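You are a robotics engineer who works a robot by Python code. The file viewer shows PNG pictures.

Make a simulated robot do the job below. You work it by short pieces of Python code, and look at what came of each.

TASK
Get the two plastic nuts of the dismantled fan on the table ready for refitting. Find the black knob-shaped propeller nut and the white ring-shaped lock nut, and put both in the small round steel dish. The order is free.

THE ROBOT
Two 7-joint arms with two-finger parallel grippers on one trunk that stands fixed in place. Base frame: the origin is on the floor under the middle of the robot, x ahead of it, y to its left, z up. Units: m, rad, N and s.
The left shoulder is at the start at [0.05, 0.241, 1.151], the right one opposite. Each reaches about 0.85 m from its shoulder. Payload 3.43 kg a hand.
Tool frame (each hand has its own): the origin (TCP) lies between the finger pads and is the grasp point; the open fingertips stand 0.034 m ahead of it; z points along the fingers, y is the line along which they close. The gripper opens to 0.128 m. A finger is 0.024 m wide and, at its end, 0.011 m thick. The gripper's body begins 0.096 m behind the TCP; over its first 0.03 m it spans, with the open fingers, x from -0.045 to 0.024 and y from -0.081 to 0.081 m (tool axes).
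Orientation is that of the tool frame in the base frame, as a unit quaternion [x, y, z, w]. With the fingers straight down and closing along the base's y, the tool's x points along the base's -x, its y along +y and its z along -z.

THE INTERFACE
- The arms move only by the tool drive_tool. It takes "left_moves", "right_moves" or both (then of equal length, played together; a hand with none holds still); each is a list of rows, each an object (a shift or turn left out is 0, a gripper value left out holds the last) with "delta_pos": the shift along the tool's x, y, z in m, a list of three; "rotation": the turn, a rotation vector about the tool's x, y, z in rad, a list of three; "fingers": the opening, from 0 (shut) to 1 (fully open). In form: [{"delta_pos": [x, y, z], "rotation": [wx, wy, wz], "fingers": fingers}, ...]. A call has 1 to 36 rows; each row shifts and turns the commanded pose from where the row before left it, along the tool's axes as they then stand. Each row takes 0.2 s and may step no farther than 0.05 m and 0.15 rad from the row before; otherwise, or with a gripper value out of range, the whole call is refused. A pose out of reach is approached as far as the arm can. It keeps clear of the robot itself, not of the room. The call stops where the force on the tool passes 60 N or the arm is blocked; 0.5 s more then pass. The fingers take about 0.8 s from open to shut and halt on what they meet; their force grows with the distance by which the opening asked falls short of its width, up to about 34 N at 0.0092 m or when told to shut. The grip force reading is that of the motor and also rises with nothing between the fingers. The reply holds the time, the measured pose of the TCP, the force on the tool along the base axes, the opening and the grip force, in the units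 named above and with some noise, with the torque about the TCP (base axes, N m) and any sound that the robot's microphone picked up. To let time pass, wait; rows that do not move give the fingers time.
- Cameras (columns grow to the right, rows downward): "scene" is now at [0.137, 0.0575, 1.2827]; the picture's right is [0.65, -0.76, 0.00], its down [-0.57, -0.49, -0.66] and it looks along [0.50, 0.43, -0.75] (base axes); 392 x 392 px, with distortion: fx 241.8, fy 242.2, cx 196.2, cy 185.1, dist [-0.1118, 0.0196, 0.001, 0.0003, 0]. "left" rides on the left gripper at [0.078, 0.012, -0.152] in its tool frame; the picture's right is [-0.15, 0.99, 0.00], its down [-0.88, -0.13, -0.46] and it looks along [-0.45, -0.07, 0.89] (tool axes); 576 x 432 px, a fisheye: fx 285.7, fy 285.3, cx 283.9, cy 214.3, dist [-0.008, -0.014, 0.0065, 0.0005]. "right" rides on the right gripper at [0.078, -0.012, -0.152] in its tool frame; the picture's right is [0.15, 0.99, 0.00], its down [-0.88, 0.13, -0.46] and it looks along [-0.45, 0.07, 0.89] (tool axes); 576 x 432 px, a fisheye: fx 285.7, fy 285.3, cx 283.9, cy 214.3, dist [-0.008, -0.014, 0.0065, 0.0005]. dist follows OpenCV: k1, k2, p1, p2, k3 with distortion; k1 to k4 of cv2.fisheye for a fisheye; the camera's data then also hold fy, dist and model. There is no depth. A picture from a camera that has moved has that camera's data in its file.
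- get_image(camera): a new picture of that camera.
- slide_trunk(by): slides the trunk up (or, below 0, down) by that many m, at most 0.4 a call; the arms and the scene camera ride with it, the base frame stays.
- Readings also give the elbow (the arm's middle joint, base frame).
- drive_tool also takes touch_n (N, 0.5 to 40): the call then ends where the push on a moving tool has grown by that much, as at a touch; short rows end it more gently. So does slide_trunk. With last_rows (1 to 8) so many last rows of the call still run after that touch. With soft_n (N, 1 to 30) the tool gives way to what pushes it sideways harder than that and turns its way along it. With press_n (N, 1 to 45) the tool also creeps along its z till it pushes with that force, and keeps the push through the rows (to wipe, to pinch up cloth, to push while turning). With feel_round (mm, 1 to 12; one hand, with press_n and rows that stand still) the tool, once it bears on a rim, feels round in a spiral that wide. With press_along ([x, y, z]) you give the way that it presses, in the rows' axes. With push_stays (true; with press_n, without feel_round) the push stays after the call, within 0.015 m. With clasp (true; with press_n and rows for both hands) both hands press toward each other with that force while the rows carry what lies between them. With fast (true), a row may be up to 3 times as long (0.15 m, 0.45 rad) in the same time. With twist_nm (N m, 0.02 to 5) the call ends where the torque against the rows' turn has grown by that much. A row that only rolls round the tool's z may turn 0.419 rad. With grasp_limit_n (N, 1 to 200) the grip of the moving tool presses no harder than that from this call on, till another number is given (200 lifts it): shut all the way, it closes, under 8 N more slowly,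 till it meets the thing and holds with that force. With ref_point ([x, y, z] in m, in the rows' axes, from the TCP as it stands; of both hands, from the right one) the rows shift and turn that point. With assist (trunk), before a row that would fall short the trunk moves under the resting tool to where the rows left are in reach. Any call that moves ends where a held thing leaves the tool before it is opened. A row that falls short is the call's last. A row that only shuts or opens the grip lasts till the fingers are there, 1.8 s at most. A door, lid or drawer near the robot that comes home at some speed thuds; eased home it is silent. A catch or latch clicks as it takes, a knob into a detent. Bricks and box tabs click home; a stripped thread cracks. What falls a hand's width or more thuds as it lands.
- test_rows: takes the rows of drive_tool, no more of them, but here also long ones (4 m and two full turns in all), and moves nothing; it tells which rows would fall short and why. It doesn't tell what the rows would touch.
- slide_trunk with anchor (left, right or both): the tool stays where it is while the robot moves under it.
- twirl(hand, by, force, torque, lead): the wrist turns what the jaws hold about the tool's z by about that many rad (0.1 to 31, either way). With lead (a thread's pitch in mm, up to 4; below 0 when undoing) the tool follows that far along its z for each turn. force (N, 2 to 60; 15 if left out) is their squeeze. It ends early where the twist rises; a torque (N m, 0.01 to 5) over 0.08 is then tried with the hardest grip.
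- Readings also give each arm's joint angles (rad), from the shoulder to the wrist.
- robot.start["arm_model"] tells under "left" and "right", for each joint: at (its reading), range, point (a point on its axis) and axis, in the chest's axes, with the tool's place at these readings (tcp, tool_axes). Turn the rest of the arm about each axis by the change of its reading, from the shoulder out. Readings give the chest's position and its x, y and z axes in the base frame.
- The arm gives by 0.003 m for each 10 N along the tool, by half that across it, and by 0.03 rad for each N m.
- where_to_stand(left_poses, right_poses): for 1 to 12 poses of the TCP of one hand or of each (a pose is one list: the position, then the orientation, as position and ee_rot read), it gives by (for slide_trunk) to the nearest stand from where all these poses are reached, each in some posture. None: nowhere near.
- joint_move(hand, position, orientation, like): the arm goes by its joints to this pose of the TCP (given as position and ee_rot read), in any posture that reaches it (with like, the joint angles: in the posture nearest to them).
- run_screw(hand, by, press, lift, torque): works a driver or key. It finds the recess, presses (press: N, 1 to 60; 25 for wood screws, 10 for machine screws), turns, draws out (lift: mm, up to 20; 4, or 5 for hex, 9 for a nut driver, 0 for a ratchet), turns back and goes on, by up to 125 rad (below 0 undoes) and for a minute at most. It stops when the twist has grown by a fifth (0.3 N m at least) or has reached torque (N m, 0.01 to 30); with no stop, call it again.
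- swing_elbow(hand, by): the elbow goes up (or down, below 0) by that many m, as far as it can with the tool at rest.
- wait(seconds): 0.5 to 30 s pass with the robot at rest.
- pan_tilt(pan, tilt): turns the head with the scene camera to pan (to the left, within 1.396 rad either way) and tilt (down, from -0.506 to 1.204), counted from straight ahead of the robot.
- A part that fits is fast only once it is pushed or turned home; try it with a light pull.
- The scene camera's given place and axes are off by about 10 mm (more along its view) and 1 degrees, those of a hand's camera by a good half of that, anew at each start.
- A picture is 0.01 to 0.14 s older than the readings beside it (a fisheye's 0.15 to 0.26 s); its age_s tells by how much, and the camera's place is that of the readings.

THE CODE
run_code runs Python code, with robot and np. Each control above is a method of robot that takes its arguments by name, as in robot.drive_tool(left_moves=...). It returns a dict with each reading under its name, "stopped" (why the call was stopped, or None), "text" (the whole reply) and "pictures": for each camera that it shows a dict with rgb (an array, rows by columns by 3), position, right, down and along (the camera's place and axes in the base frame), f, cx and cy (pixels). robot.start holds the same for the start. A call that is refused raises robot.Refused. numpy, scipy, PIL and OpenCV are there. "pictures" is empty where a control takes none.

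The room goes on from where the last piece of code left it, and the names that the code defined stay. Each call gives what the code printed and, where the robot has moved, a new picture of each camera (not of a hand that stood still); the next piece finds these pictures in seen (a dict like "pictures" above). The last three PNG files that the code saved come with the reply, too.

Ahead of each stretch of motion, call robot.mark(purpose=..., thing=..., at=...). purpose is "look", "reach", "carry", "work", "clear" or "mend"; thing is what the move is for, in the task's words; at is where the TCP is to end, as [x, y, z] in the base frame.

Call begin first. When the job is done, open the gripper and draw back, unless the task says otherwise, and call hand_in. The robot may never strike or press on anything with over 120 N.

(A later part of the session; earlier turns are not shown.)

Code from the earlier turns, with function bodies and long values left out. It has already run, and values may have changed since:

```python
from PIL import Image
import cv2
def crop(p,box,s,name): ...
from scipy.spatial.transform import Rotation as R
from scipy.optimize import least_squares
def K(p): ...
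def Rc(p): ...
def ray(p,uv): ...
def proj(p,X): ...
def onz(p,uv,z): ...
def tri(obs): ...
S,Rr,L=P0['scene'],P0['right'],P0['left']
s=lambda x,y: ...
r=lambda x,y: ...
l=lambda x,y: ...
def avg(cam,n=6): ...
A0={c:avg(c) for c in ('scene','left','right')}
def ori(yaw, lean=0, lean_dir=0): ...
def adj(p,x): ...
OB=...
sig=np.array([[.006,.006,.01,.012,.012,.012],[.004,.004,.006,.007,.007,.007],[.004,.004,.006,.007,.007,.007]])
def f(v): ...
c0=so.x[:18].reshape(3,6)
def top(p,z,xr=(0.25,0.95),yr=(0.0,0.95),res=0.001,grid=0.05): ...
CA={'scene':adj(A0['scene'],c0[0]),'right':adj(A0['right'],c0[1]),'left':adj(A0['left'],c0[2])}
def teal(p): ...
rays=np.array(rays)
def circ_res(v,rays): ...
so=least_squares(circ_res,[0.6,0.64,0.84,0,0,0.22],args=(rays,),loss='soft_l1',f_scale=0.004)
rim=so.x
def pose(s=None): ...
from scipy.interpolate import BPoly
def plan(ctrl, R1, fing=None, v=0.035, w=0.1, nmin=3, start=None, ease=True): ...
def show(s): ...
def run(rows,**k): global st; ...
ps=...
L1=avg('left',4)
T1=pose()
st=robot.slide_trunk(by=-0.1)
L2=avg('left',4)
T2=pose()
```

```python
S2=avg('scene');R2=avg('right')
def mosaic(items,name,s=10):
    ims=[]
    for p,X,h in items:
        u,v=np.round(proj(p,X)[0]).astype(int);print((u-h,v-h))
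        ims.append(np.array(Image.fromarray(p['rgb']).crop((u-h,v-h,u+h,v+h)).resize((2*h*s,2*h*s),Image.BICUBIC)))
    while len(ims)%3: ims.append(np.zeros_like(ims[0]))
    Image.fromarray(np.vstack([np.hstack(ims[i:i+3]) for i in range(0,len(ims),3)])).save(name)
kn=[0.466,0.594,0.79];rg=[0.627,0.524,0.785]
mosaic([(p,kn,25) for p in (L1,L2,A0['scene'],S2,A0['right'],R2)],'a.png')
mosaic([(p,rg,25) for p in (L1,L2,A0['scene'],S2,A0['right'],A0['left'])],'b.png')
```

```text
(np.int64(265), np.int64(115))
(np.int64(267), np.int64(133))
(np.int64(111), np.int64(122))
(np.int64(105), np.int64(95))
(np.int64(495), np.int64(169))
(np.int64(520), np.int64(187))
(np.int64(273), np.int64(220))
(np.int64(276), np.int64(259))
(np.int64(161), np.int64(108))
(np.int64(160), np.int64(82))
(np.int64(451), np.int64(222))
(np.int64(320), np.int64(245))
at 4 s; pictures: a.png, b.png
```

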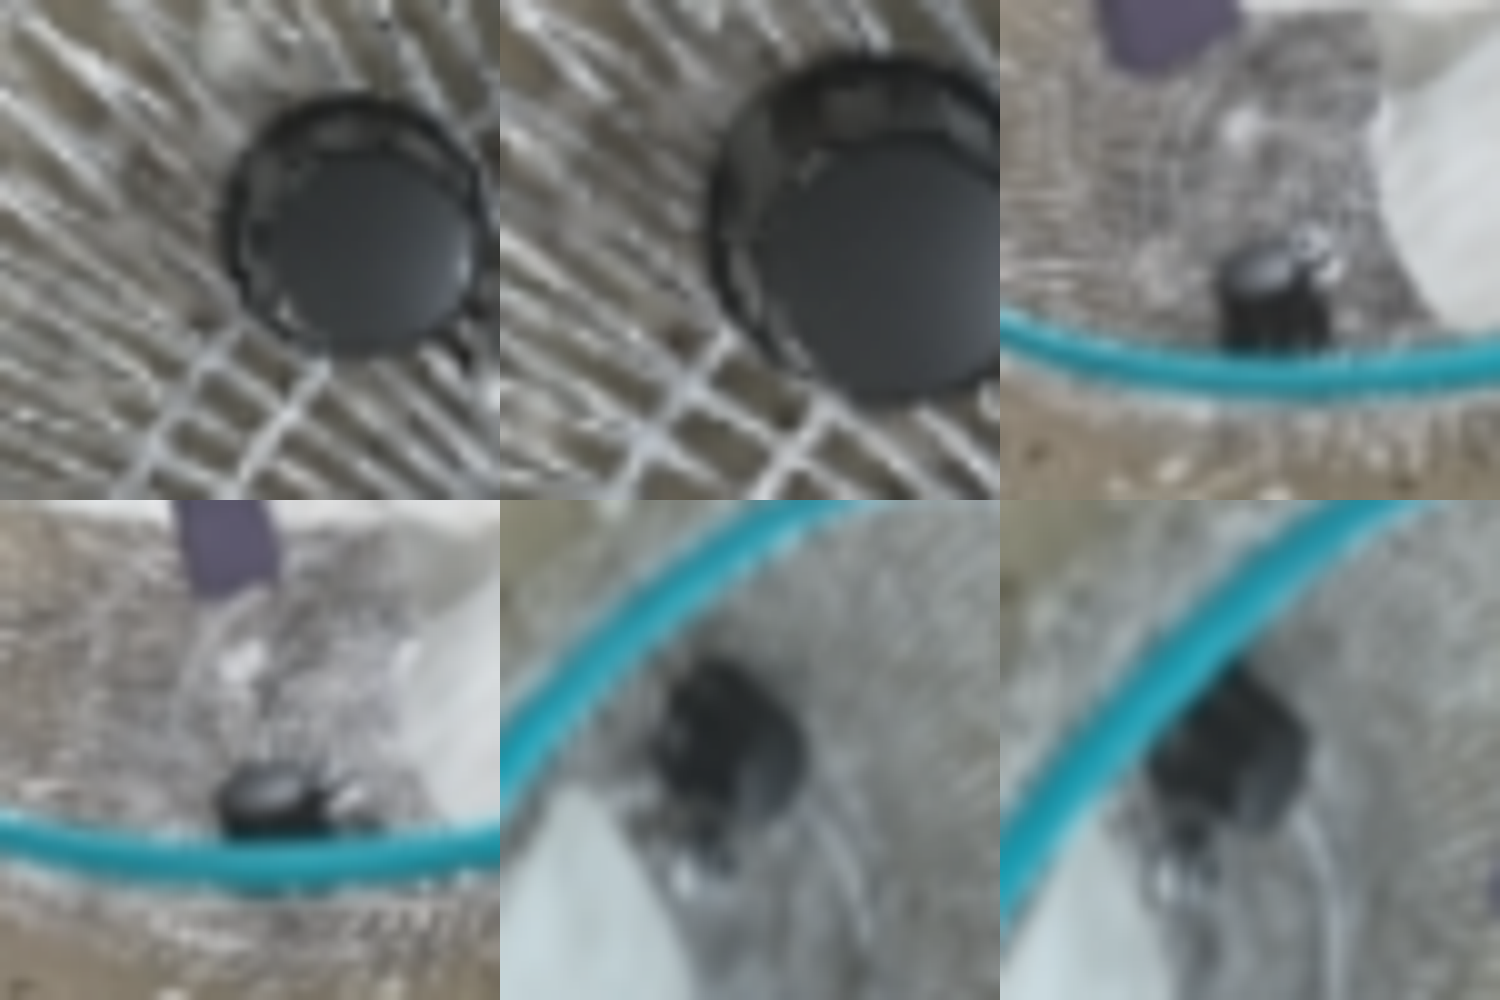

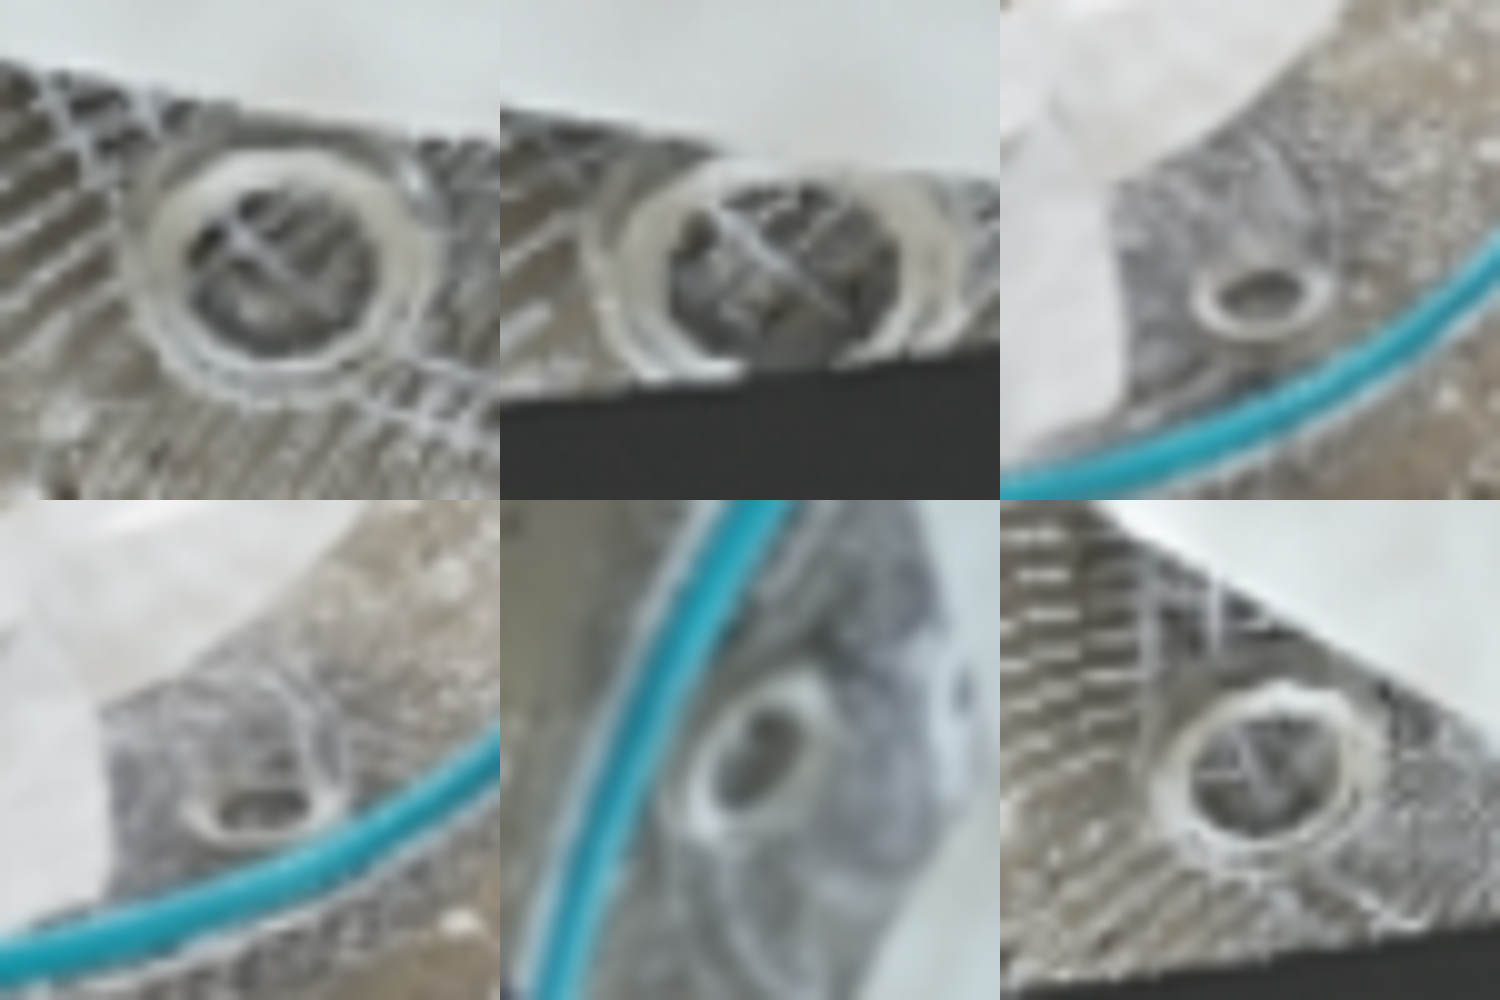

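```python
V={'S0':(A0['scene'],0),'S2':(S2,0),'R0':(A0['right'],1),'R2':(R2,1),'L0':(A0['left'],2),'L1':(L1,2),'L2':(L2,2)}
nm={id(S):'S0',id(Rr):'R0',id(L):'L0'}
OBS={k:[(nm[id(p)],uv) for p,uv in o] for k,o in OB.items() if k not in('bl','bn','bn2')}
m=lambda n,o,x,y:(n,(o[0]+(x%500)/10-.5,o[1]+(y%500)/10-.5))
l4=lambda n,x,y:(n,(130+x/4-.5,100+y/4-.5))
OBS['knob']=[m('L1',(265,115),362,252),l4('L2',706,226),m('S0',(111,122),1262,272),m('S2',(105,95),268,790),m('R0',(495,169),768,772),m('R2',(520,187),1272,778)]
OBS['ring']=[m('L1',(273,220),282,273),m('L2',(276,259),785,276),m('S0',(161,108),1263,294),m('S2',(160,82),263,807),m('R0',(451,222),757,757),m('L0',(320,245),1266,773)]
OBS['steel']=[l4('L1',765,204),l4('L2',802,287),m('R0',(495,169),700,858),m('R2',(520,187),1185,860)]
def match(c,z,step=0.03,hs=24,sr=12,res=0.0015):
    xr=(0.25,0.85);yr=(0.0,0.9)
    ims={n:cv2.cvtColor(top(adj(p,c[i]),z,xr,yr,res,0),cv2.COLOR_RGB2GRAY).astype(np.float32) for n,(p,i) in V.items()}
    ok={}
    for n,(p,i) in V.items():
        im=top(adj(p,c[i]),z,xr,yr,res,0).astype(int);ok[n]=(im[...,0]-im[...,2]>-6)&(im.sum(2)>170)
    ims={n:cv2.GaussianBlur(a,(0,0),1.5)-cv2.GaussianBlur(a,(0,0),8) for n,a in ims.items()}
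    out={}
    for x in np.arange(0.31,0.8,step):
        for y in np.arange(0.06,0.84,step):
            if np.hypot(x-0.59,y-0.633)<0.22 or np.hypot(x-0.495,y-0.34)<0.085: continue
            if (x-0.42)*0.9+(y-0.33)*0.43<0.03: continue
            i0=int(round((xr[1]-x)/res));j0=int(round((yr[1]-y)/res));best=[]
            good=[n for n in V if ok[n][i0-hs//2:i0+hs//2,j0-hs//2:j0+hs//2].mean()>0.8]
            h=16
            for ref in [g for g in good if g[0]=='L']:
                T=ims[ref][i0-h:i0+h+1,j0-h:j0+h+1];o=[]
                if T.std()<4: continue
                for n in good:
                    W=ims[n][i0-h-sr:i0+h+sr+1,j0-h-sr:j0+h+sr+1];cc=cv2.matchTemplate(W,T,cv2.TM_CCOEFF_NORMED)
                    a,b=np.unravel_index(cc.argmax(),cc.shape)
                    if cc.max()<0.85 or not(0<a<2*sr and 0<b<2*sr):continue
                    da=.5*(cc[a-1,b]-cc[a+1,b])/(cc[a-1,b]-2*cc[a,b]+cc[a+1,b]);db=.5*(cc[a,b-1]-cc[a,b+1])/(cc[a,b-1]-2*cc[a,b]+cc[a,b+1])
                    X=[xr[1]-(i0+a+da-sr)*res,yr[1]-(j0+b+db-sr)*res,z]
                    o.append((n,proj(adj(V[n][0],c[V[n][1]]),X)[0]))
                if len(o)>len(best):best=o
            if len(best)>=2: out[(round(x,3),round(y,3))]=best
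    return out
def BA(OBS,M,c,z=0.75,extra=None):
    names=list(OBS);keys=list(M);vn=list(V);nv=len(vn)
    X0=[tri([(adj(V[n][0],c[V[n][1]]),uv) for n,uv in OBS[k]])[0] for k in names]
    per={n:([],[]) for n in V}
    for i,o in enumerate(list(OBS.values())+list(M.values())):
        for n,uv in o: per[n][0].append(i);per[n][1].append(uv)
    def unpack(v):
        c=v[:18].reshape(3,6);z=v[18];e=v[19:19+6*nv].reshape(nv,6);k=19+6*nv
        X=v[k:k+3*len(names)].reshape(-1,3);Y=v[k+3*len(names):].reshape(-1,2)
        return c,z,e,np.vstack([X,np.c_[Y,np.full(len(Y),z)]])
    def f(v):
        c,z,e,X=unpack(v);res=[(c/sig).ravel(),(e/np.array([.0007]*3+[.0015]*3)).ravel()]
        for j,n in enumerate(vn):
            if per[n][0]:
                d=((proj(adj(V[n][0],c[V[n][1]]+e[j]),X[per[n][0]])-np.array(per[n][1]))/0.4).ravel()
                res.append(np.sign(d)*np.sqrt(2*(np.sqrt(1+d*d)-1)))
        if extra: res.append(extra(c))
        return np.concatenate(res)
    so=least_squares(f,np.r_[c.ravel(),z,np.zeros(6*nv),np.ravel(X0),np.ravel(keys)],x_scale=0.01,max_nfev=25)
    c,z,e,X=unpack(so.x);sd=np.sqrt(np.diag(np.linalg.inv(so.jac.T@so.jac)))
    print(c,'table',z,sd[18],'cost',so.cost,len(so.fun))
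    CV={n:adj(V[n][0],c[V[n][1]]+e[j]) for j,n in enumerate(vn)}
    for i,k in enumerate(names): print(k,X[i],sd[19+6*nv+3*i:][:3],[(n,np.round(proj(CV[n],X[i])[0]-uv,1).tolist()) for n,uv in OBS[k]])
    return c,z,dict(zip(names,X)),CV
c1,_,_,_=BA(OBS,match(c0,0.75),c0)
M=match(c1,0.75);print(len(M),{n:sum(any(a==n for a,_ in o) for o in M.values()) for n in V})
c1,zt,XX,CV=BA(OBS,M,c1)
```

```text
[[ 0.0065  0.0003 -0.0165  0.0114 -0.0065 -0.0034]
 [-0.0002 -0.0025 -0.0013 -0.0041 -0.0075  0.003 ]
 [ 0.0024 -0.0017  0.0013  0.0021 -0.0042 -0.0024]] table 0.7453790529040356 0.003982547061534543 cost 34.77508121706848 550
dish rim [0.4975 0.3406 0.7629] [0.0026 0.0024 0.0042] [('S0', [-0.1, 0.4]), ('R0', [0.1, -0.0]), ('L0', [0.0, 0.2])]
dish bottom [0.4969 0.3404 0.7438] [0.0026 0.0024 0.0043] [('S0', [0.1, 0.3]), ('R0', [0.2, 0.0]), ('L0', [0.0, 0.1])]
ring [0.6337 0.527  0.7784] [0.0028 0.0027 0.0041] [('L1', [0.0, -0.2]), ('L2', [-0.2, 0.0]), ('S0', [-0.1, 0.2]), ('S2', [0.1, 0.2]), ('R0', [0.0, 0.2]), ('L0', [0.2, 0.2])]
knob [0.4736 0.6084 0.7823] [0.0028 0.0029 0.0041] [('L1', [0.3, -0.0]), ('L2', [-0.1, 2.9]), ('S0', [-0.3, 0.0]), ('S2', [-0.4, 0.2]), ('R0', [0.1, -0.3]), ('R2', [-0.1, -0.3])]
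hub [0.6119 0.6555 0.8202] [0.0033 0.0034 0.0044] [('S0', [-0.2, -0.1]), ('R0', [-0.0, 0.4]), ('L0', [-0.1, -0.2])]
clip [0.3628 0.658  0.8256] [0.0031 0.0034 0.0043] [('S0', [0.2, 0.3]), ('R0', [0.3, 0.2]), ('L0', [0.0, -0.1])]
steel [0.5075 0.6255 0.757 ] [0.0029 0.003  0.0042] [('L1', [-0.3, 0.0]), ('L2', [0.1, -0.1]), ('R0', [0.1, -0.0]), ('R2', [-0.1, 0.2])]
53 {'S0': 45, 'S2': 48, 'R0': 29, 'R2': 23, 'L0': 45, 'L1': 21, 'L2': 6}
[[ 0.0069  0.0001 -0.0164  0.0114 -0.007  -0.0033]
 [-0.0003 -0.0023 -0.001  -0.0042 -0.0068  0.003 ]
 [ 0.0026 -0.0017  0.0013  0.002  -0.0045 -0.0022]] table 0.7456274663043335 0.003981525412264974 cost 32.26554011025804 550
dish rim [0.4976 0.3407 0.7631] [0.0026 0.0024 0.0042] [('S0', [-0.0, 0.4]), ('R0', [0.1, -0.0]), ('L0', [0.0, 0.2])]
dish bottom [0.497  0.3405 0.7439] [0.0026 0.0024 0.0043] [('S0', [0.1, 0.3]), ('R0', [0.2, 0.0]), ('L0', [0.0, 0.1])]
ring [0.6337 0.5271 0.7787] [0.0028 0.0027 0.0041] [('L1', [0.0, -0.2]), ('L2', [-0.2, 0.0]), ('S0', [-0.1, 0.2]), ('S2', [0.1, 0.2]), ('R0', [0.1, 0.2]), ('L0', [0.2, 0.2])]
knob [0.4737 0.6085 0.7826] [0.0028 0.0029 0.0041] [('L1', [0.3, -0.0]), ('L2', [-0.1, 2.9]), ('S0', [-0.3, 0.0]), ('S2', [-0.4, 0.2]), ('R0', [0.1, -0.2]), ('R2', [-0.1, -0.3])]
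hub [0.6118 0.6555 0.8205] [0.0033 0.0034 0.0044] [('S0', [-0.2, -0.1]), ('R0', [-0.0, 0.4]), ('L0', [-0.1, -0.2])]
clip [0.3629 0.658  0.8259] [0.0031 0.0034 0.0043] [('S0', [0.2, 0.3]), ('R0', [0.3, 0.2]), ('L0', [0.0, -0.1])]
steel [0.5076 0.6255 0.7573] [0.0029 0.003  0.0042] [('L1', [-0.3, 0.0]), ('L2', [0.1, -0.1]), ('R0', [0.1, -0.0]), ('R2', [-0.1, 0.2])]
at 4 s; pictures: none, as the robot has not moved
```

```python
def overlay(p,polys,box,s,name=None):
    im=np.array(Image.fromarray(p['rgb']).crop(box).resize(((box[2]-box[0])*s,(box[3]-box[1])*s),Image.BICUBIC))
    for P in polys:
        uv=(proj(p,P)+0.5-np.array(box[:2]))*s
        cv2.polylines(im,[np.round(uv).astype(np.int32)],True,(255,0,0),1,cv2.LINE_AA)
    if name: Image.fromarray(im).save(name)
    return im
def tips(T,w,z=0.034):
    return [T[0]+T[1].apply([[.012,g*w/2,z],[-.012,g*w/2,z],[-.012,g*(w/2+.011),z],[.012,g*(w/2+.011),z]]) for g in (1,-1)]
def circ(c,rad,n=(0,0,1)):
    n=np.array(n,float);n/=np.linalg.norm(n);a=np.cross(n,[1,0,0]);a/=np.linalg.norm(a);b=np.cross(n,a);t=np.linspace(0,2*np.pi,48)[:,None]
    return np.array(c)+rad*(np.cos(t)*a+np.sin(t)*b)
overlay(CV['L2'],tips(T2,0.0759)+[circ(XX['knob'],0.0145),circ(XX['knob']-[0.003,0.002,0.026],0.019)],(195,125,385,235),8,'a.png')
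T0=pose(robot.start);TR=(np.array(robot.start['right_position']),R.from_quat(robot.start['right_ee_rot']))
i1=overlay(CV['S0'],tips(T0,0.128),(65,80,145,140),8);i2=overlay(CV['S0'],tips(TR,0.128),(280,120,360,180),8);i3=overlay(CV['S2'],tips(T2,0.0759),(85,65,165,125),8);i4=overlay(CV['R2'],tips(T2,0.0759),(496,190,576,250),8)
Image.fromarray(np.vstack([np.hstack([i1,i2]),np.hstack([i3,i4])])).save('b.png')
Image.fromarray(top(CV['L1'],0.79,(0.35,0.78),(0.25,0.8),0.0004)).save('c.png')
```

```text
at 4 s; pictures: a.png, b.png, c.png
```

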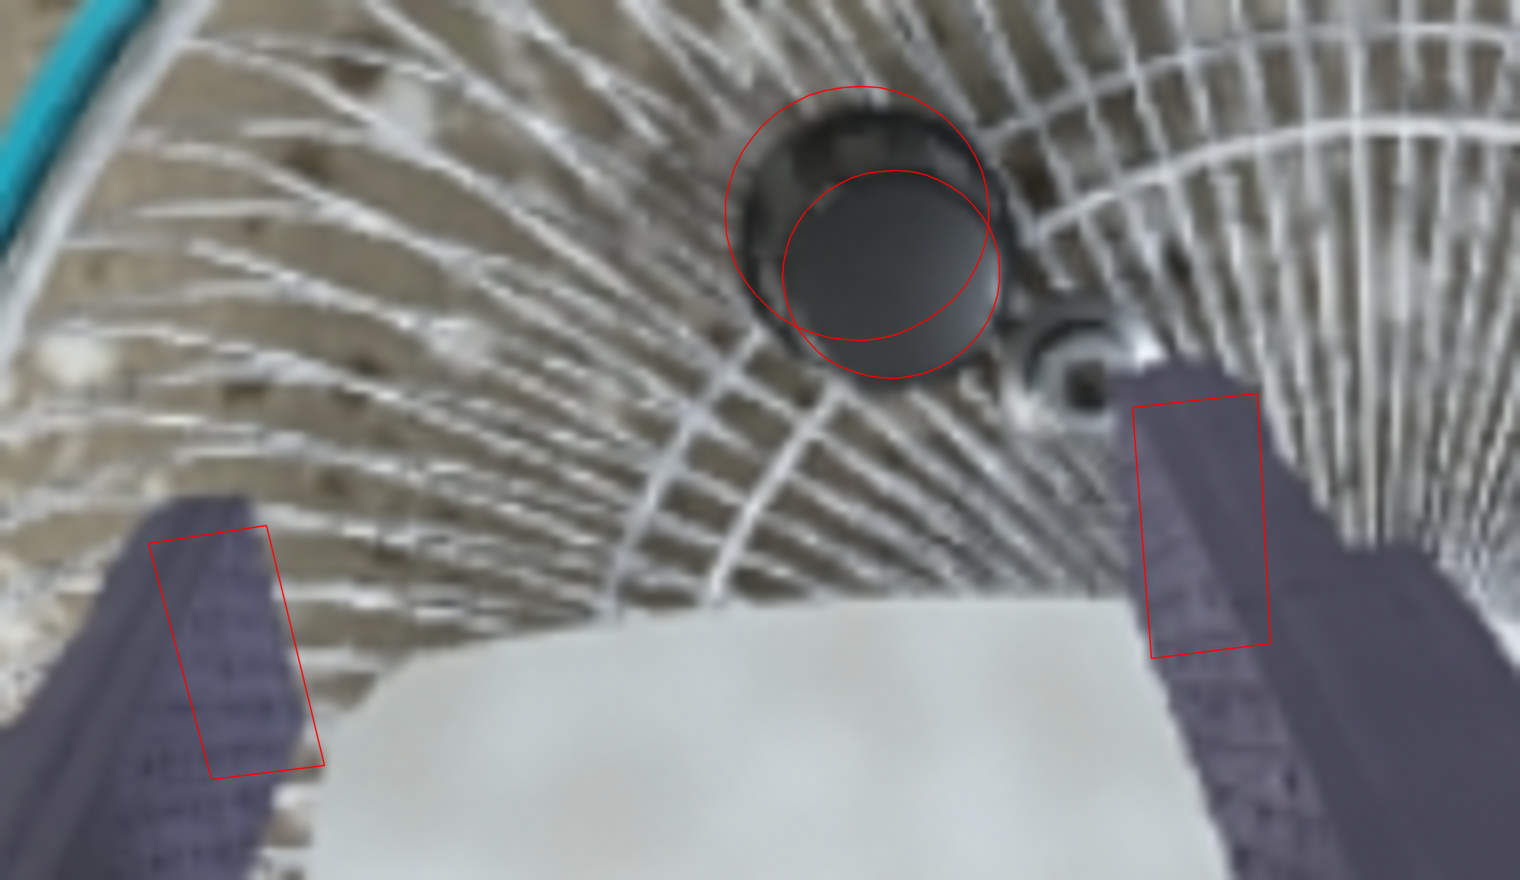

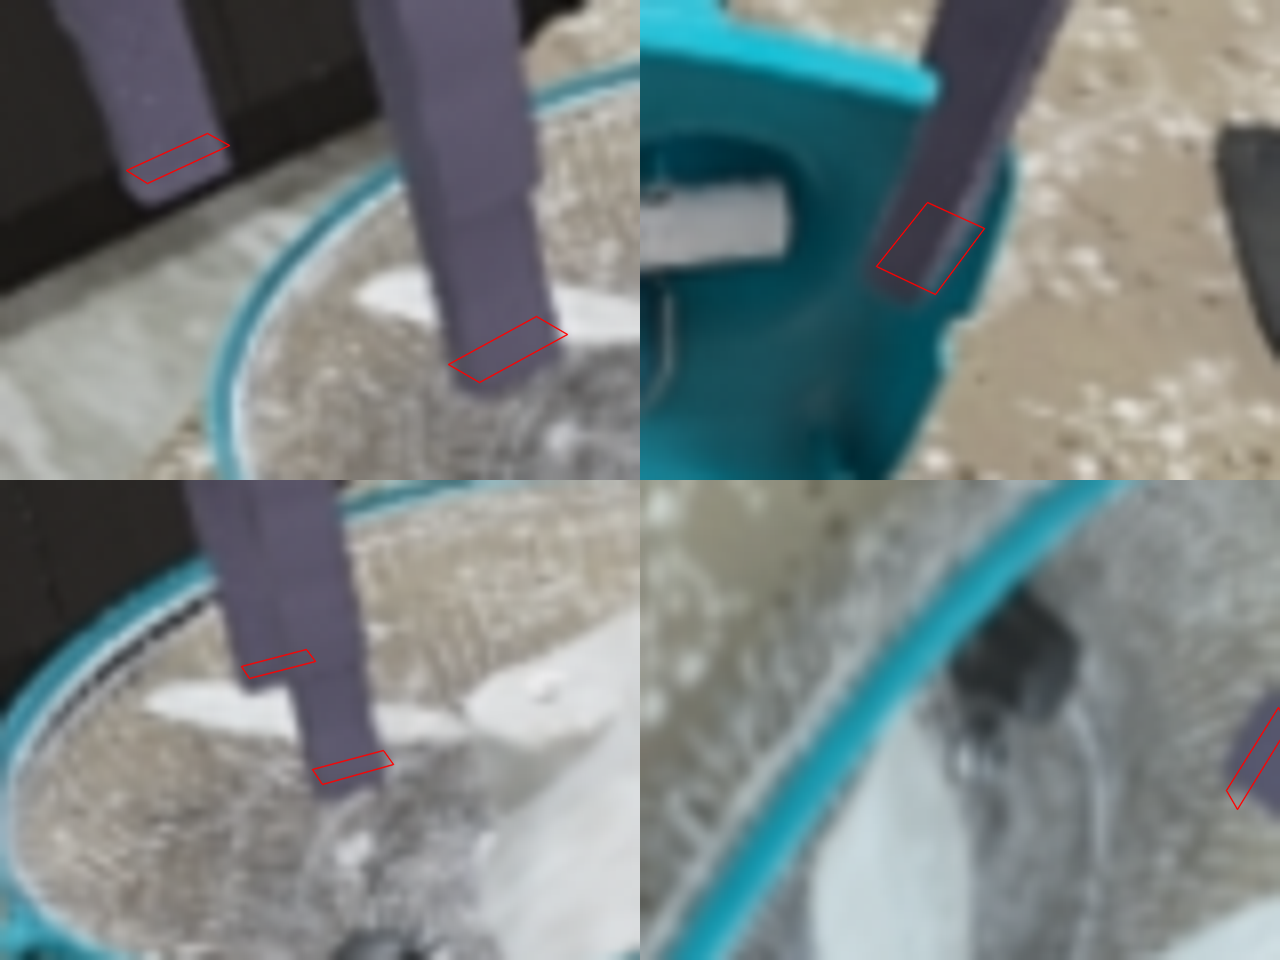

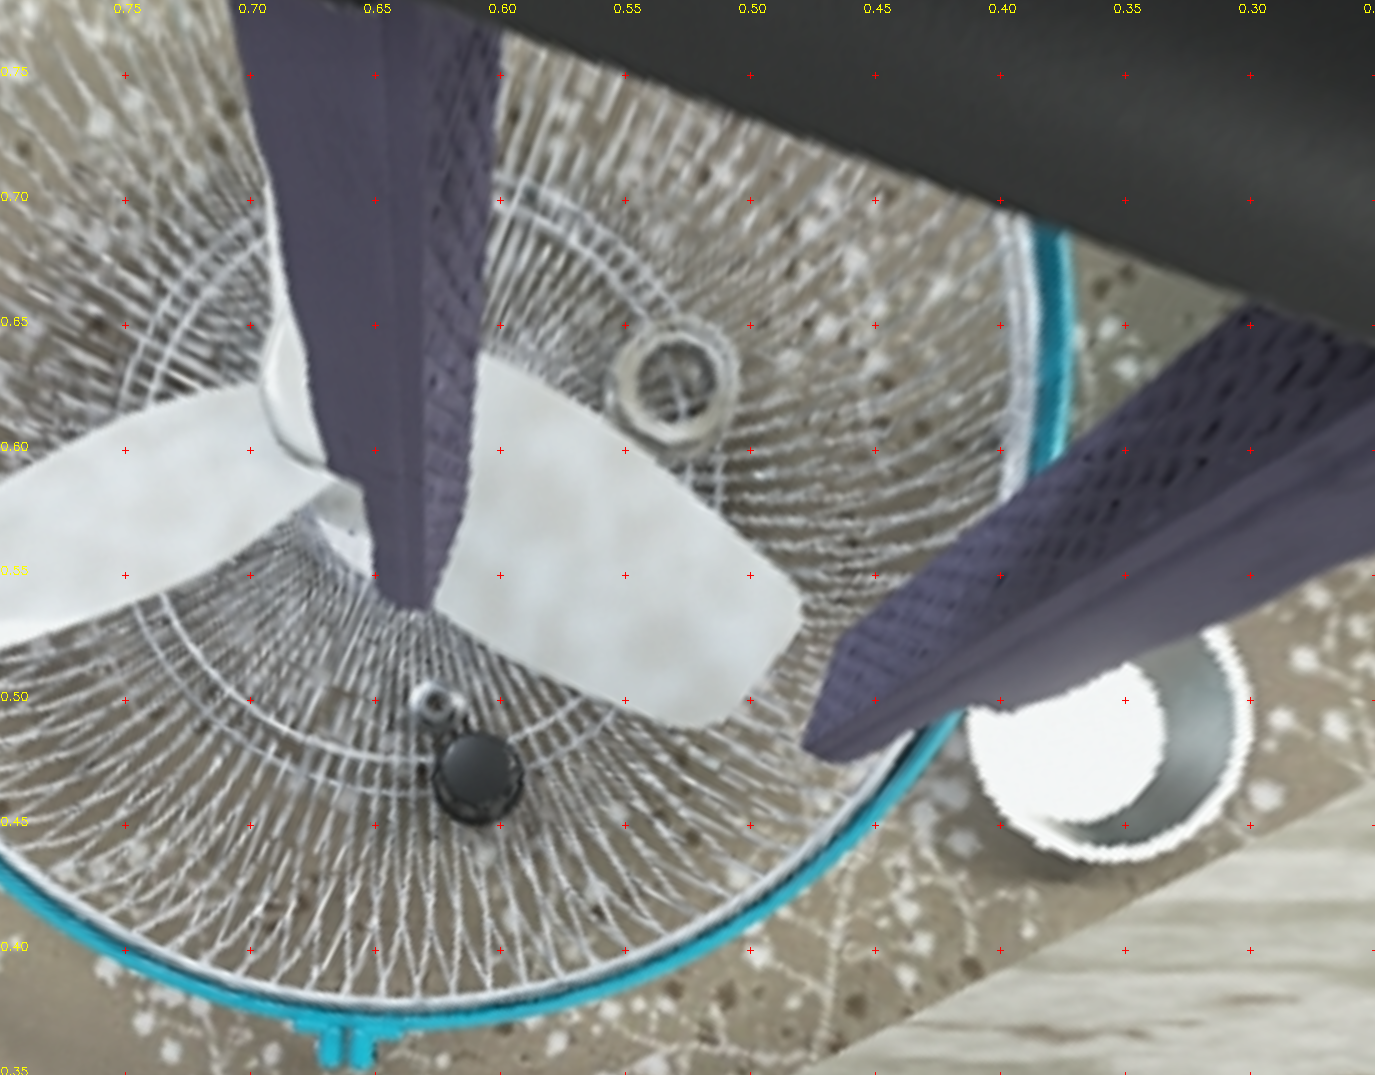

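```python
OBS['knob'][1]=('L2',(306,159))
FT=[]
def addft(n,X,duv,sg): FT.append((n,X,proj(CV[n],X)[0]+np.array(duv)/8,sg))
addft('L2',T2[0]+T2[1].apply([0,-.038,.034]),(-21,-35),1.0);addft('L2',T2[0]+T2[1].apply([0,.038,.034]),(-23,-44),1.0)
addft('S0',tips(T0,.128)[0].mean(0),(2,23),1);addft('S0',tips(T0,.128)[1].mean(0),(-1,22),1);addft('S0',tips(TR,.128)[0].mean(0),(-15,19),1);addft('S2',tips(T2,.0759)[1].mean(0),(-2,18),1)
def extra(c): return np.concatenate([(proj(adj(V[n][0],c[V[n][1]]),X)[0]-uv)/sg for n,X,uv,sg in FT])
OBS['bn2']=[('L0',l(512,440)[1]),('R0',r(460,378)[1]),l4('L1',453,460),l4('L2',407,618)]
c2,zt,XX,CV=BA(OBS,M,c1,extra=extra)
k=XX['knob'];g=XX['ring']
ims=[]
for n in ('L1','L2','S0','S2','R0','R2'):
    u,v=np.round(proj(CV[n],k-[0,0,.01])[0]).astype(int)
    ims.append(overlay(CV[n],[circ(k,0.0155),circ(k-[0,0,0.028],0.0195)],(u-25,v-25,u+25,v+25),10))
Image.fromarray(np.vstack([np.hstack(ims[:3]),np.hstack(ims[3:])])).save('a.png')
ims=[]
for n in ('L1','L2','S0','S2','R0','L0'):
    u,v=np.round(proj(CV[n],g)[0]).astype(int);nn=np.array([-0.06,0.15,1])
    ims.append(overlay(CV[n],[circ(g+nn*.003,0.0165,nn),circ(g+nn*.003,0.022,nn),circ(g-nn*.008,0.027,nn)],(u-25,v-25,u+25,v+25),10))
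Image.fromarray(np.vstack([np.hstack(ims[:3]),np.hstack(ims[3:])])).save('b.png')
ims=[]
for n in ('L1','L0','S0','S2','R0','R2'):
    u,v=np.round(proj(CV[n],XX['dish rim'])[0]).astype(int)
    ims.append(overlay(CV[n],[circ(XX['dish rim'],0.0575),circ(XX['dish bottom'],0.0375)],(u-35,v-35,u+35,v+35),7))
Image.fromarray(np.vstack([np.hstack(ims[:3]),np.hstack(ims[3:])])).save('c.png')
```

```text
[[ 0.0067 -0.0033 -0.0186  0.0121 -0.0053 -0.0015]
 [-0.0003 -0.0005 -0.0039 -0.0059 -0.0074  0.0053]
 [ 0.0049  0.0013 -0.0012  0.0014 -0.0055 -0.0002]] table 0.7487439698392409 0.001498680649364655 cost 33.81563922336361 570
dish rim [0.4998 0.3413 0.7662] [0.0014 0.001  0.002 ] [('S0', [-0.1, 0.4]), ('R0', [0.1, -0.0]), ('L0', [0.0, 0.2])]
dish bottom [0.4992 0.3412 0.747 ] [0.0014 0.0011 0.0021] [('S0', [0.1, 0.3]), ('R0', [0.2, 0.0]), ('L0', [0.0, 0.1])]
ring [0.6365 0.5277 0.782 ] [0.0014 0.0011 0.0018] [('L1', [0.1, -0.1]), ('L2', [-0.2, 0.0]), ('S0', [-0.1, 0.2]), ('S2', [0.1, 0.2]), ('R0', [0.0, 0.2]), ('L0', [0.2, 0.2])]
knob [0.4766 0.6094 0.786 ] [0.0011 0.0009 0.0017] [('L1', [0.3, 0.1]), ('L2', [-0.1, 0.2]), ('S0', [-0.2, -0.0]), ('S2', [-0.4, 0.1]), ('R0', [0.1, -0.2]), ('R2', [-0.1, -0.2])]
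hub [0.6147 0.6563 0.8241] [0.002  0.0018 0.0024] [('S0', [-0.2, -0.1]), ('R0', [-0.1, 0.3]), ('L0', [-0.1, -0.2])]
clip [0.3655 0.6594 0.8292] [0.0013 0.0017 0.0023] [('S0', [0.2, 0.3]), ('R0', [0.3, 0.2]), ('L0', [-0.0, -0.1])]
steel [0.5104 0.6266 0.7607] [0.0012 0.001  0.0019] [('L1', [-0.2, -0.0]), ('L2', [0.1, -0.1]), ('R0', [0.1, -0.0]), ('R2', [-0.1, 0.2])]
bn2 [0.5256 0.4892 0.8184] [0.0011 0.0009 0.0017] [('L0', [-0.5, 0.3]), ('R0', [0.2, -2.1]), ('L1', [0.1, -0.2]), ('L2', [0.2, 0.1])]
at 4 s; pictures: a.png, b.png, c.png
```

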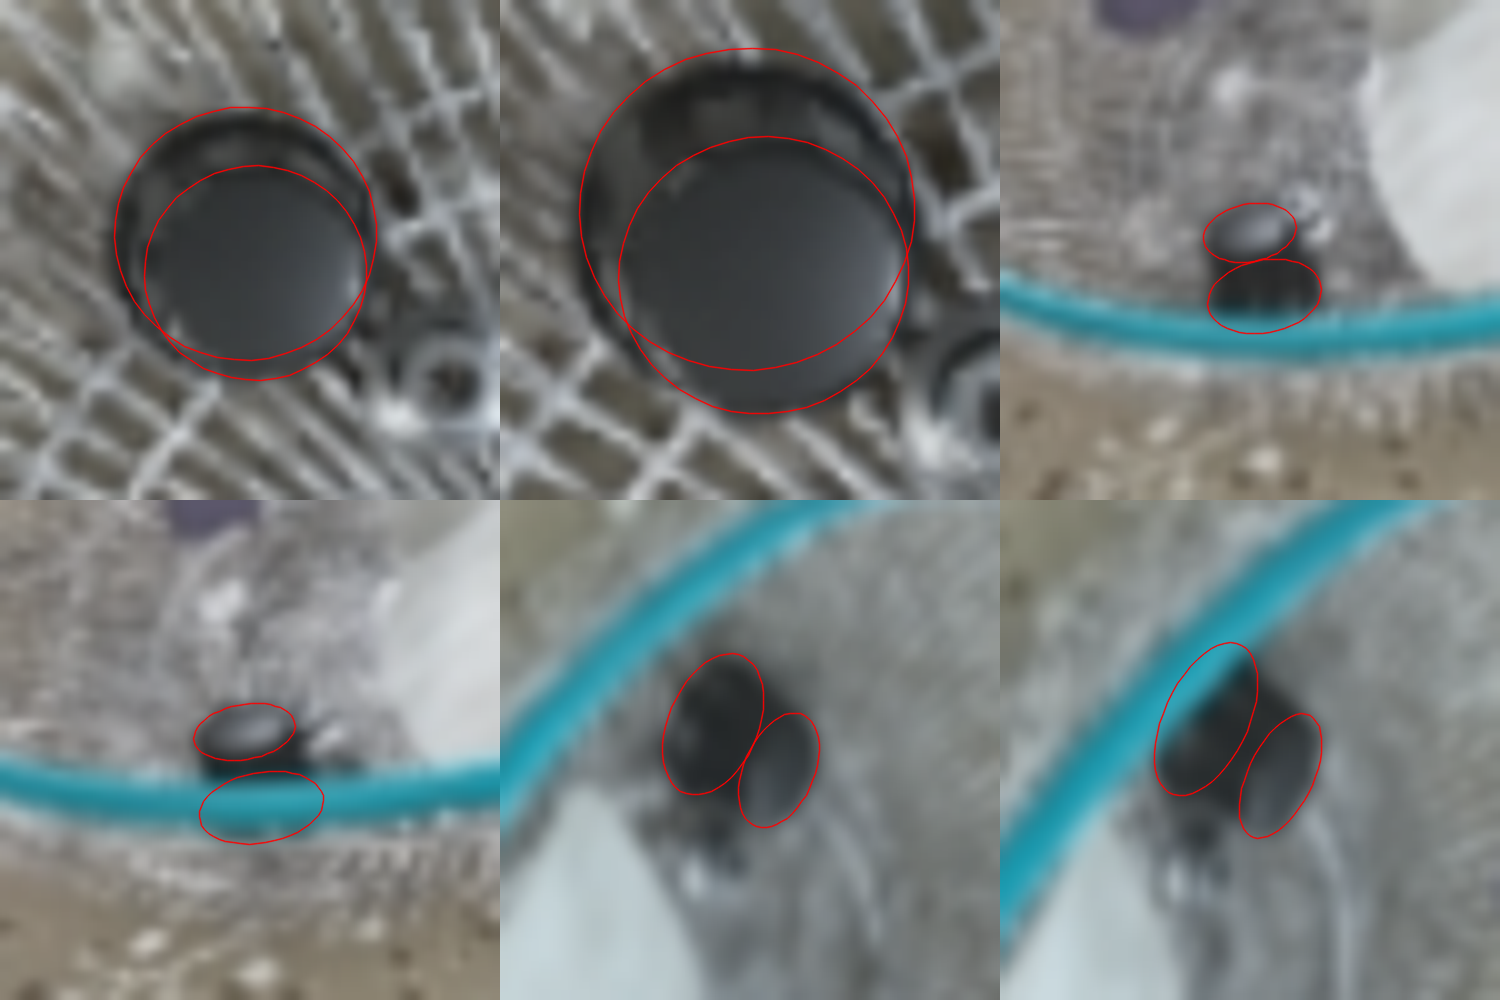

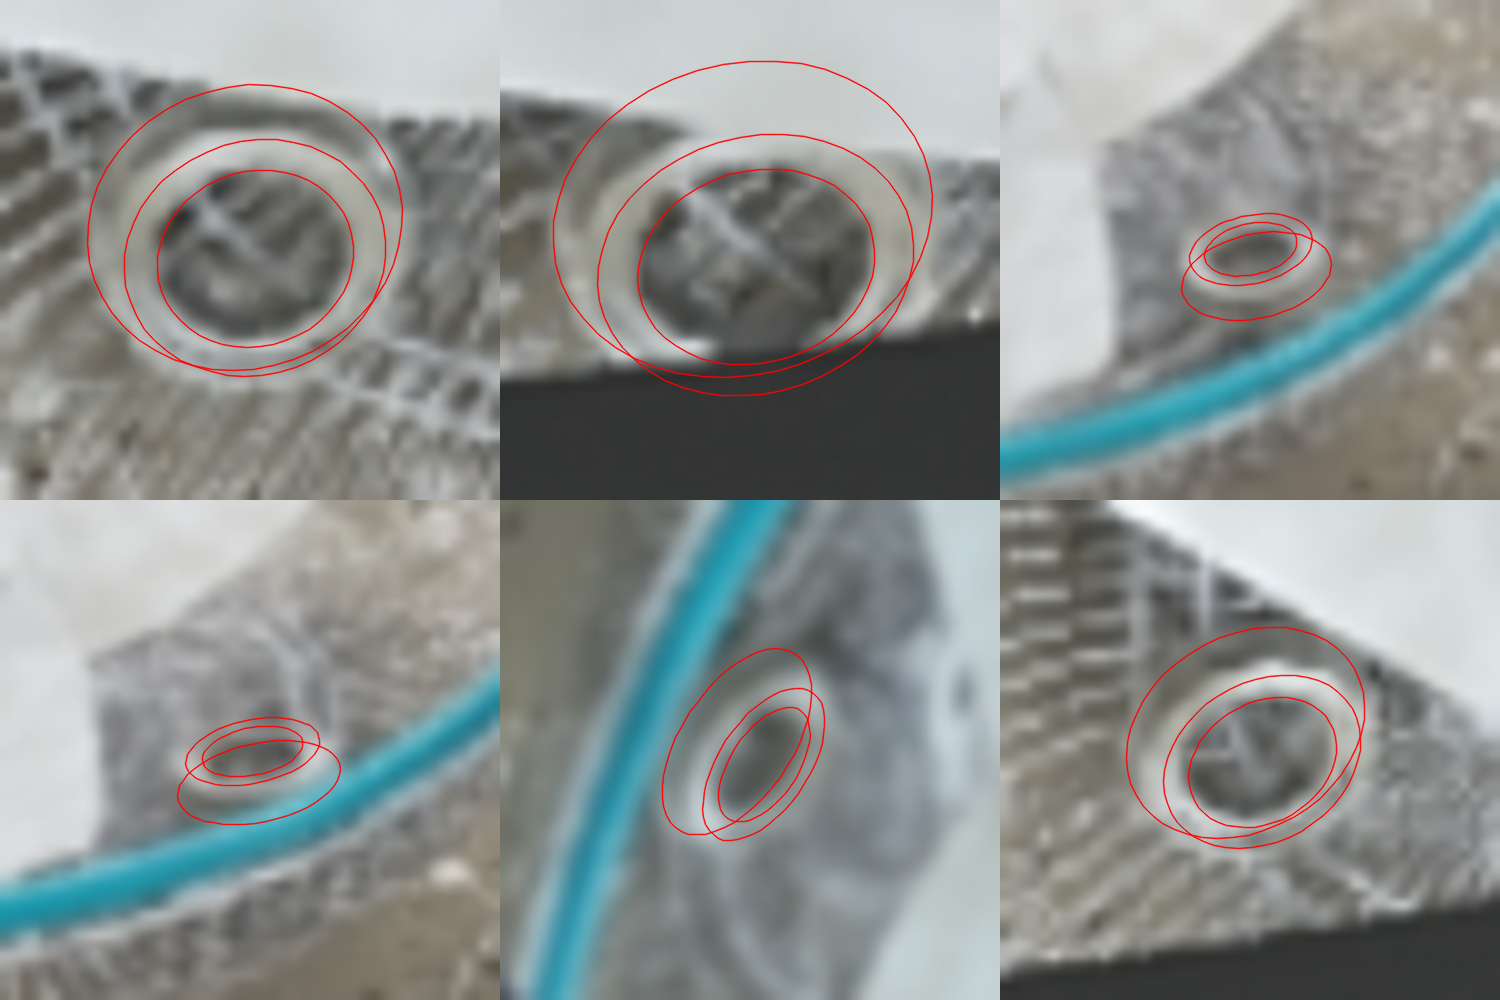

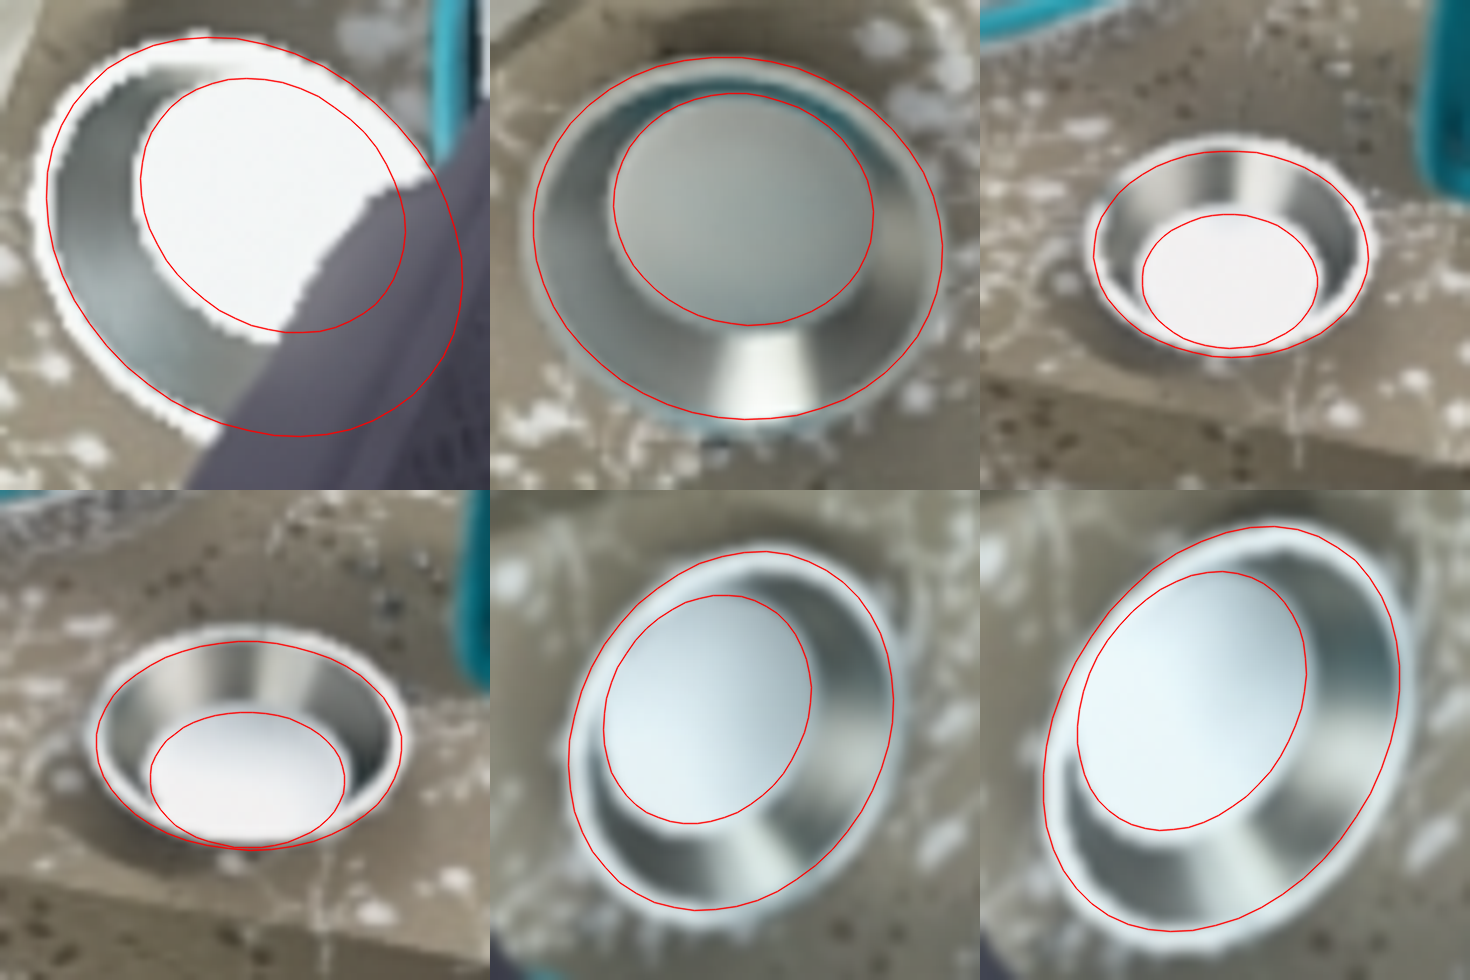

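```python
G=np.array([0.477,0.6094,0.801])
rows=plan([[0.477,0.6094,0.89],[0.477,0.6094,0.86],G],ori(-0.1),0.44,v=0.025)
print(robot.test_rows(left_moves=rows)['text'])
robot.mark(purpose='reach',thing='black knob-shaped propeller nut',at=G.tolist())
run(rows)
L3=avg('left',3);T3=pose()
overlay(adj(L3,c2[2]),tips(T3,st['left_grip_width'])+[circ(XX['knob'],0.0155)],(195,135,385,255),7,'a.png');
```

```text
every row is in reach
None {'time': 6.4, 'left_position': [0.4766, 0.6092, 0.802], 'left_ee_rot': [0.05, 0.999, 0.001, -0.002], 'left_ft_force': [0.7, -0.5, 0.1], 'left_ft_torque': [0.0, 0.0, 0.0], 'left_grip_width': 0.0561, 'left_grip_force': 0.1, 'left_joint angles': [-1.066, 2.142, 0.464, 0.918, 2.215, -1.25, -0.443], 'left_elbow': [0.2117, 0.4977, 1.1196], 'chest position': [-0.0, 0.0003, 1.0515]}
left joints allow a turn about the tool's z of: [2.618, -3.665]
at 6 s; pictures: scene, left, a.png
```

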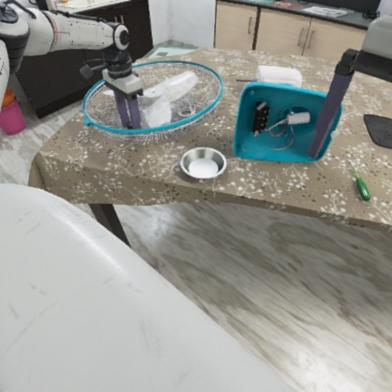

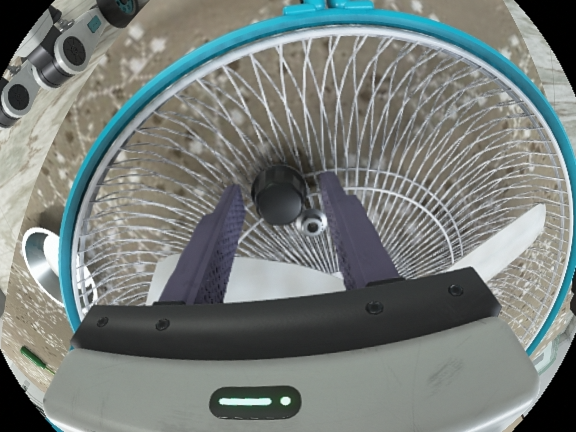

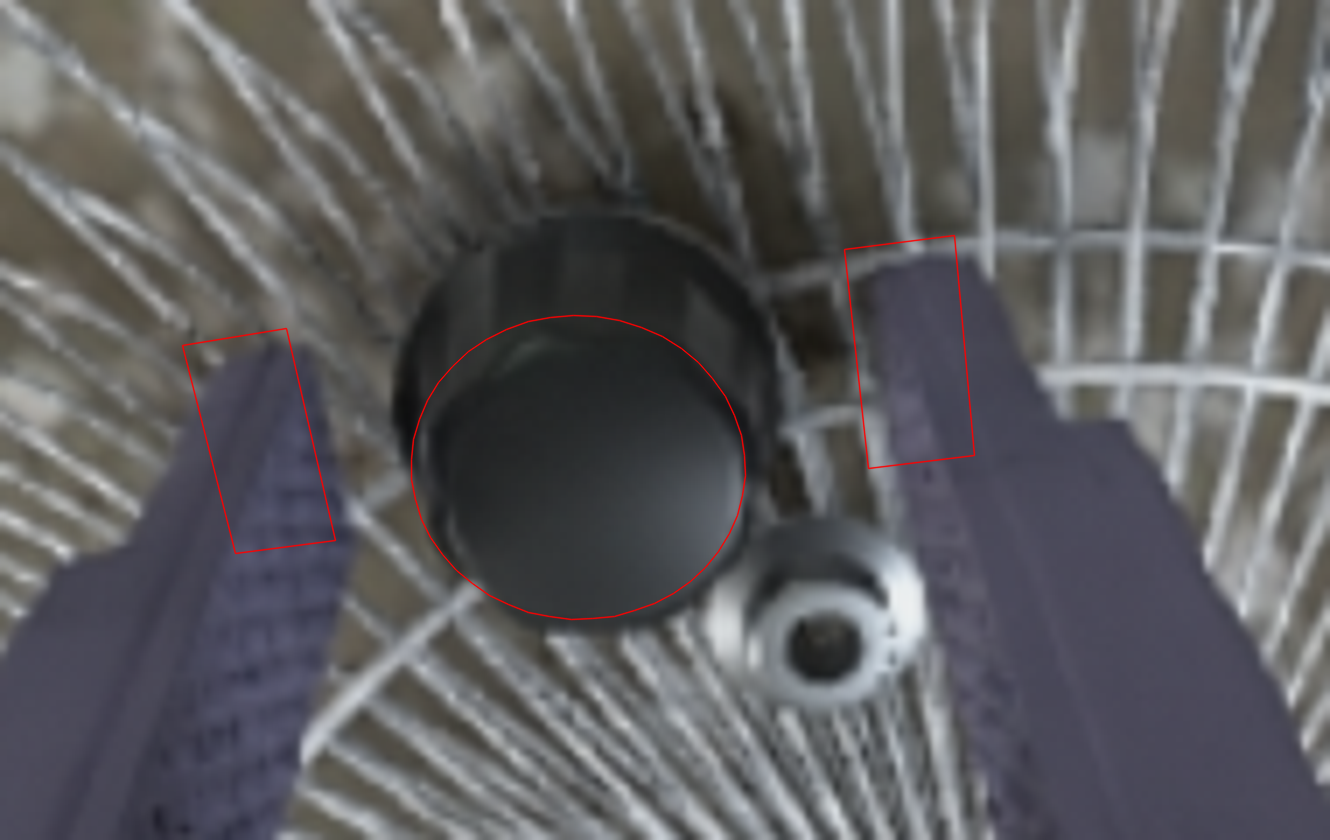

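```python
run([{'fingers':0.0}],grasp_limit_n=15)
L4=avg('left',3);T4=pose()
overlay(adj(L4,c2[2]),tips(T4,st['left_grip_width'])+[circ(XX['knob'],0.0155)],(195,135,385,255),7,'a.png');
for T,p in ((T0,A0['left']),(T1,L1),(T2,L2),(T3,L3),(T4,L4)): print(T[1].inv().apply(p['position']-T[0]),T[1].inv().apply(p['along']))
```

```text
None {'time': 8.0, 'left_position': [0.4767, 0.6092, 0.8023], 'left_ee_rot': [0.05, 0.999, 0.001, -0.002], 'left_ft_force': [-0.8, 0.1, -0.4], 'left_ft_torque': [0.01, 0.0, 0.0], 'left_grip_width': 0.0374, 'left_grip_force': 13.0, 'left_joint angles': [-1.065, 2.14, 0.464, 0.918, 2.213, -1.25, -0.443], 'left_elbow': [0.2106, 0.4968, 1.1222], 'chest position': [-0.0, 0.0003, 1.0515]}
left joints allow a turn about the tool's z of: [2.618, -3.665]
[ 0.0777  0.0121 -0.1527] [-0.4508 -0.0663  0.8901]
[ 0.0791  0.0107 -0.1507] [-0.4501 -0.064   0.8906]
[ 0.078   0.0093 -0.1513] [-0.4478 -0.064   0.8919]
[ 0.0768  0.0122 -0.1507] [-0.4518 -0.0672  0.8896]
[ 0.0769  0.0122 -0.1506] [-0.4525 -0.0669  0.8892]
at 8 s; pictures: scene, left, a.png
```

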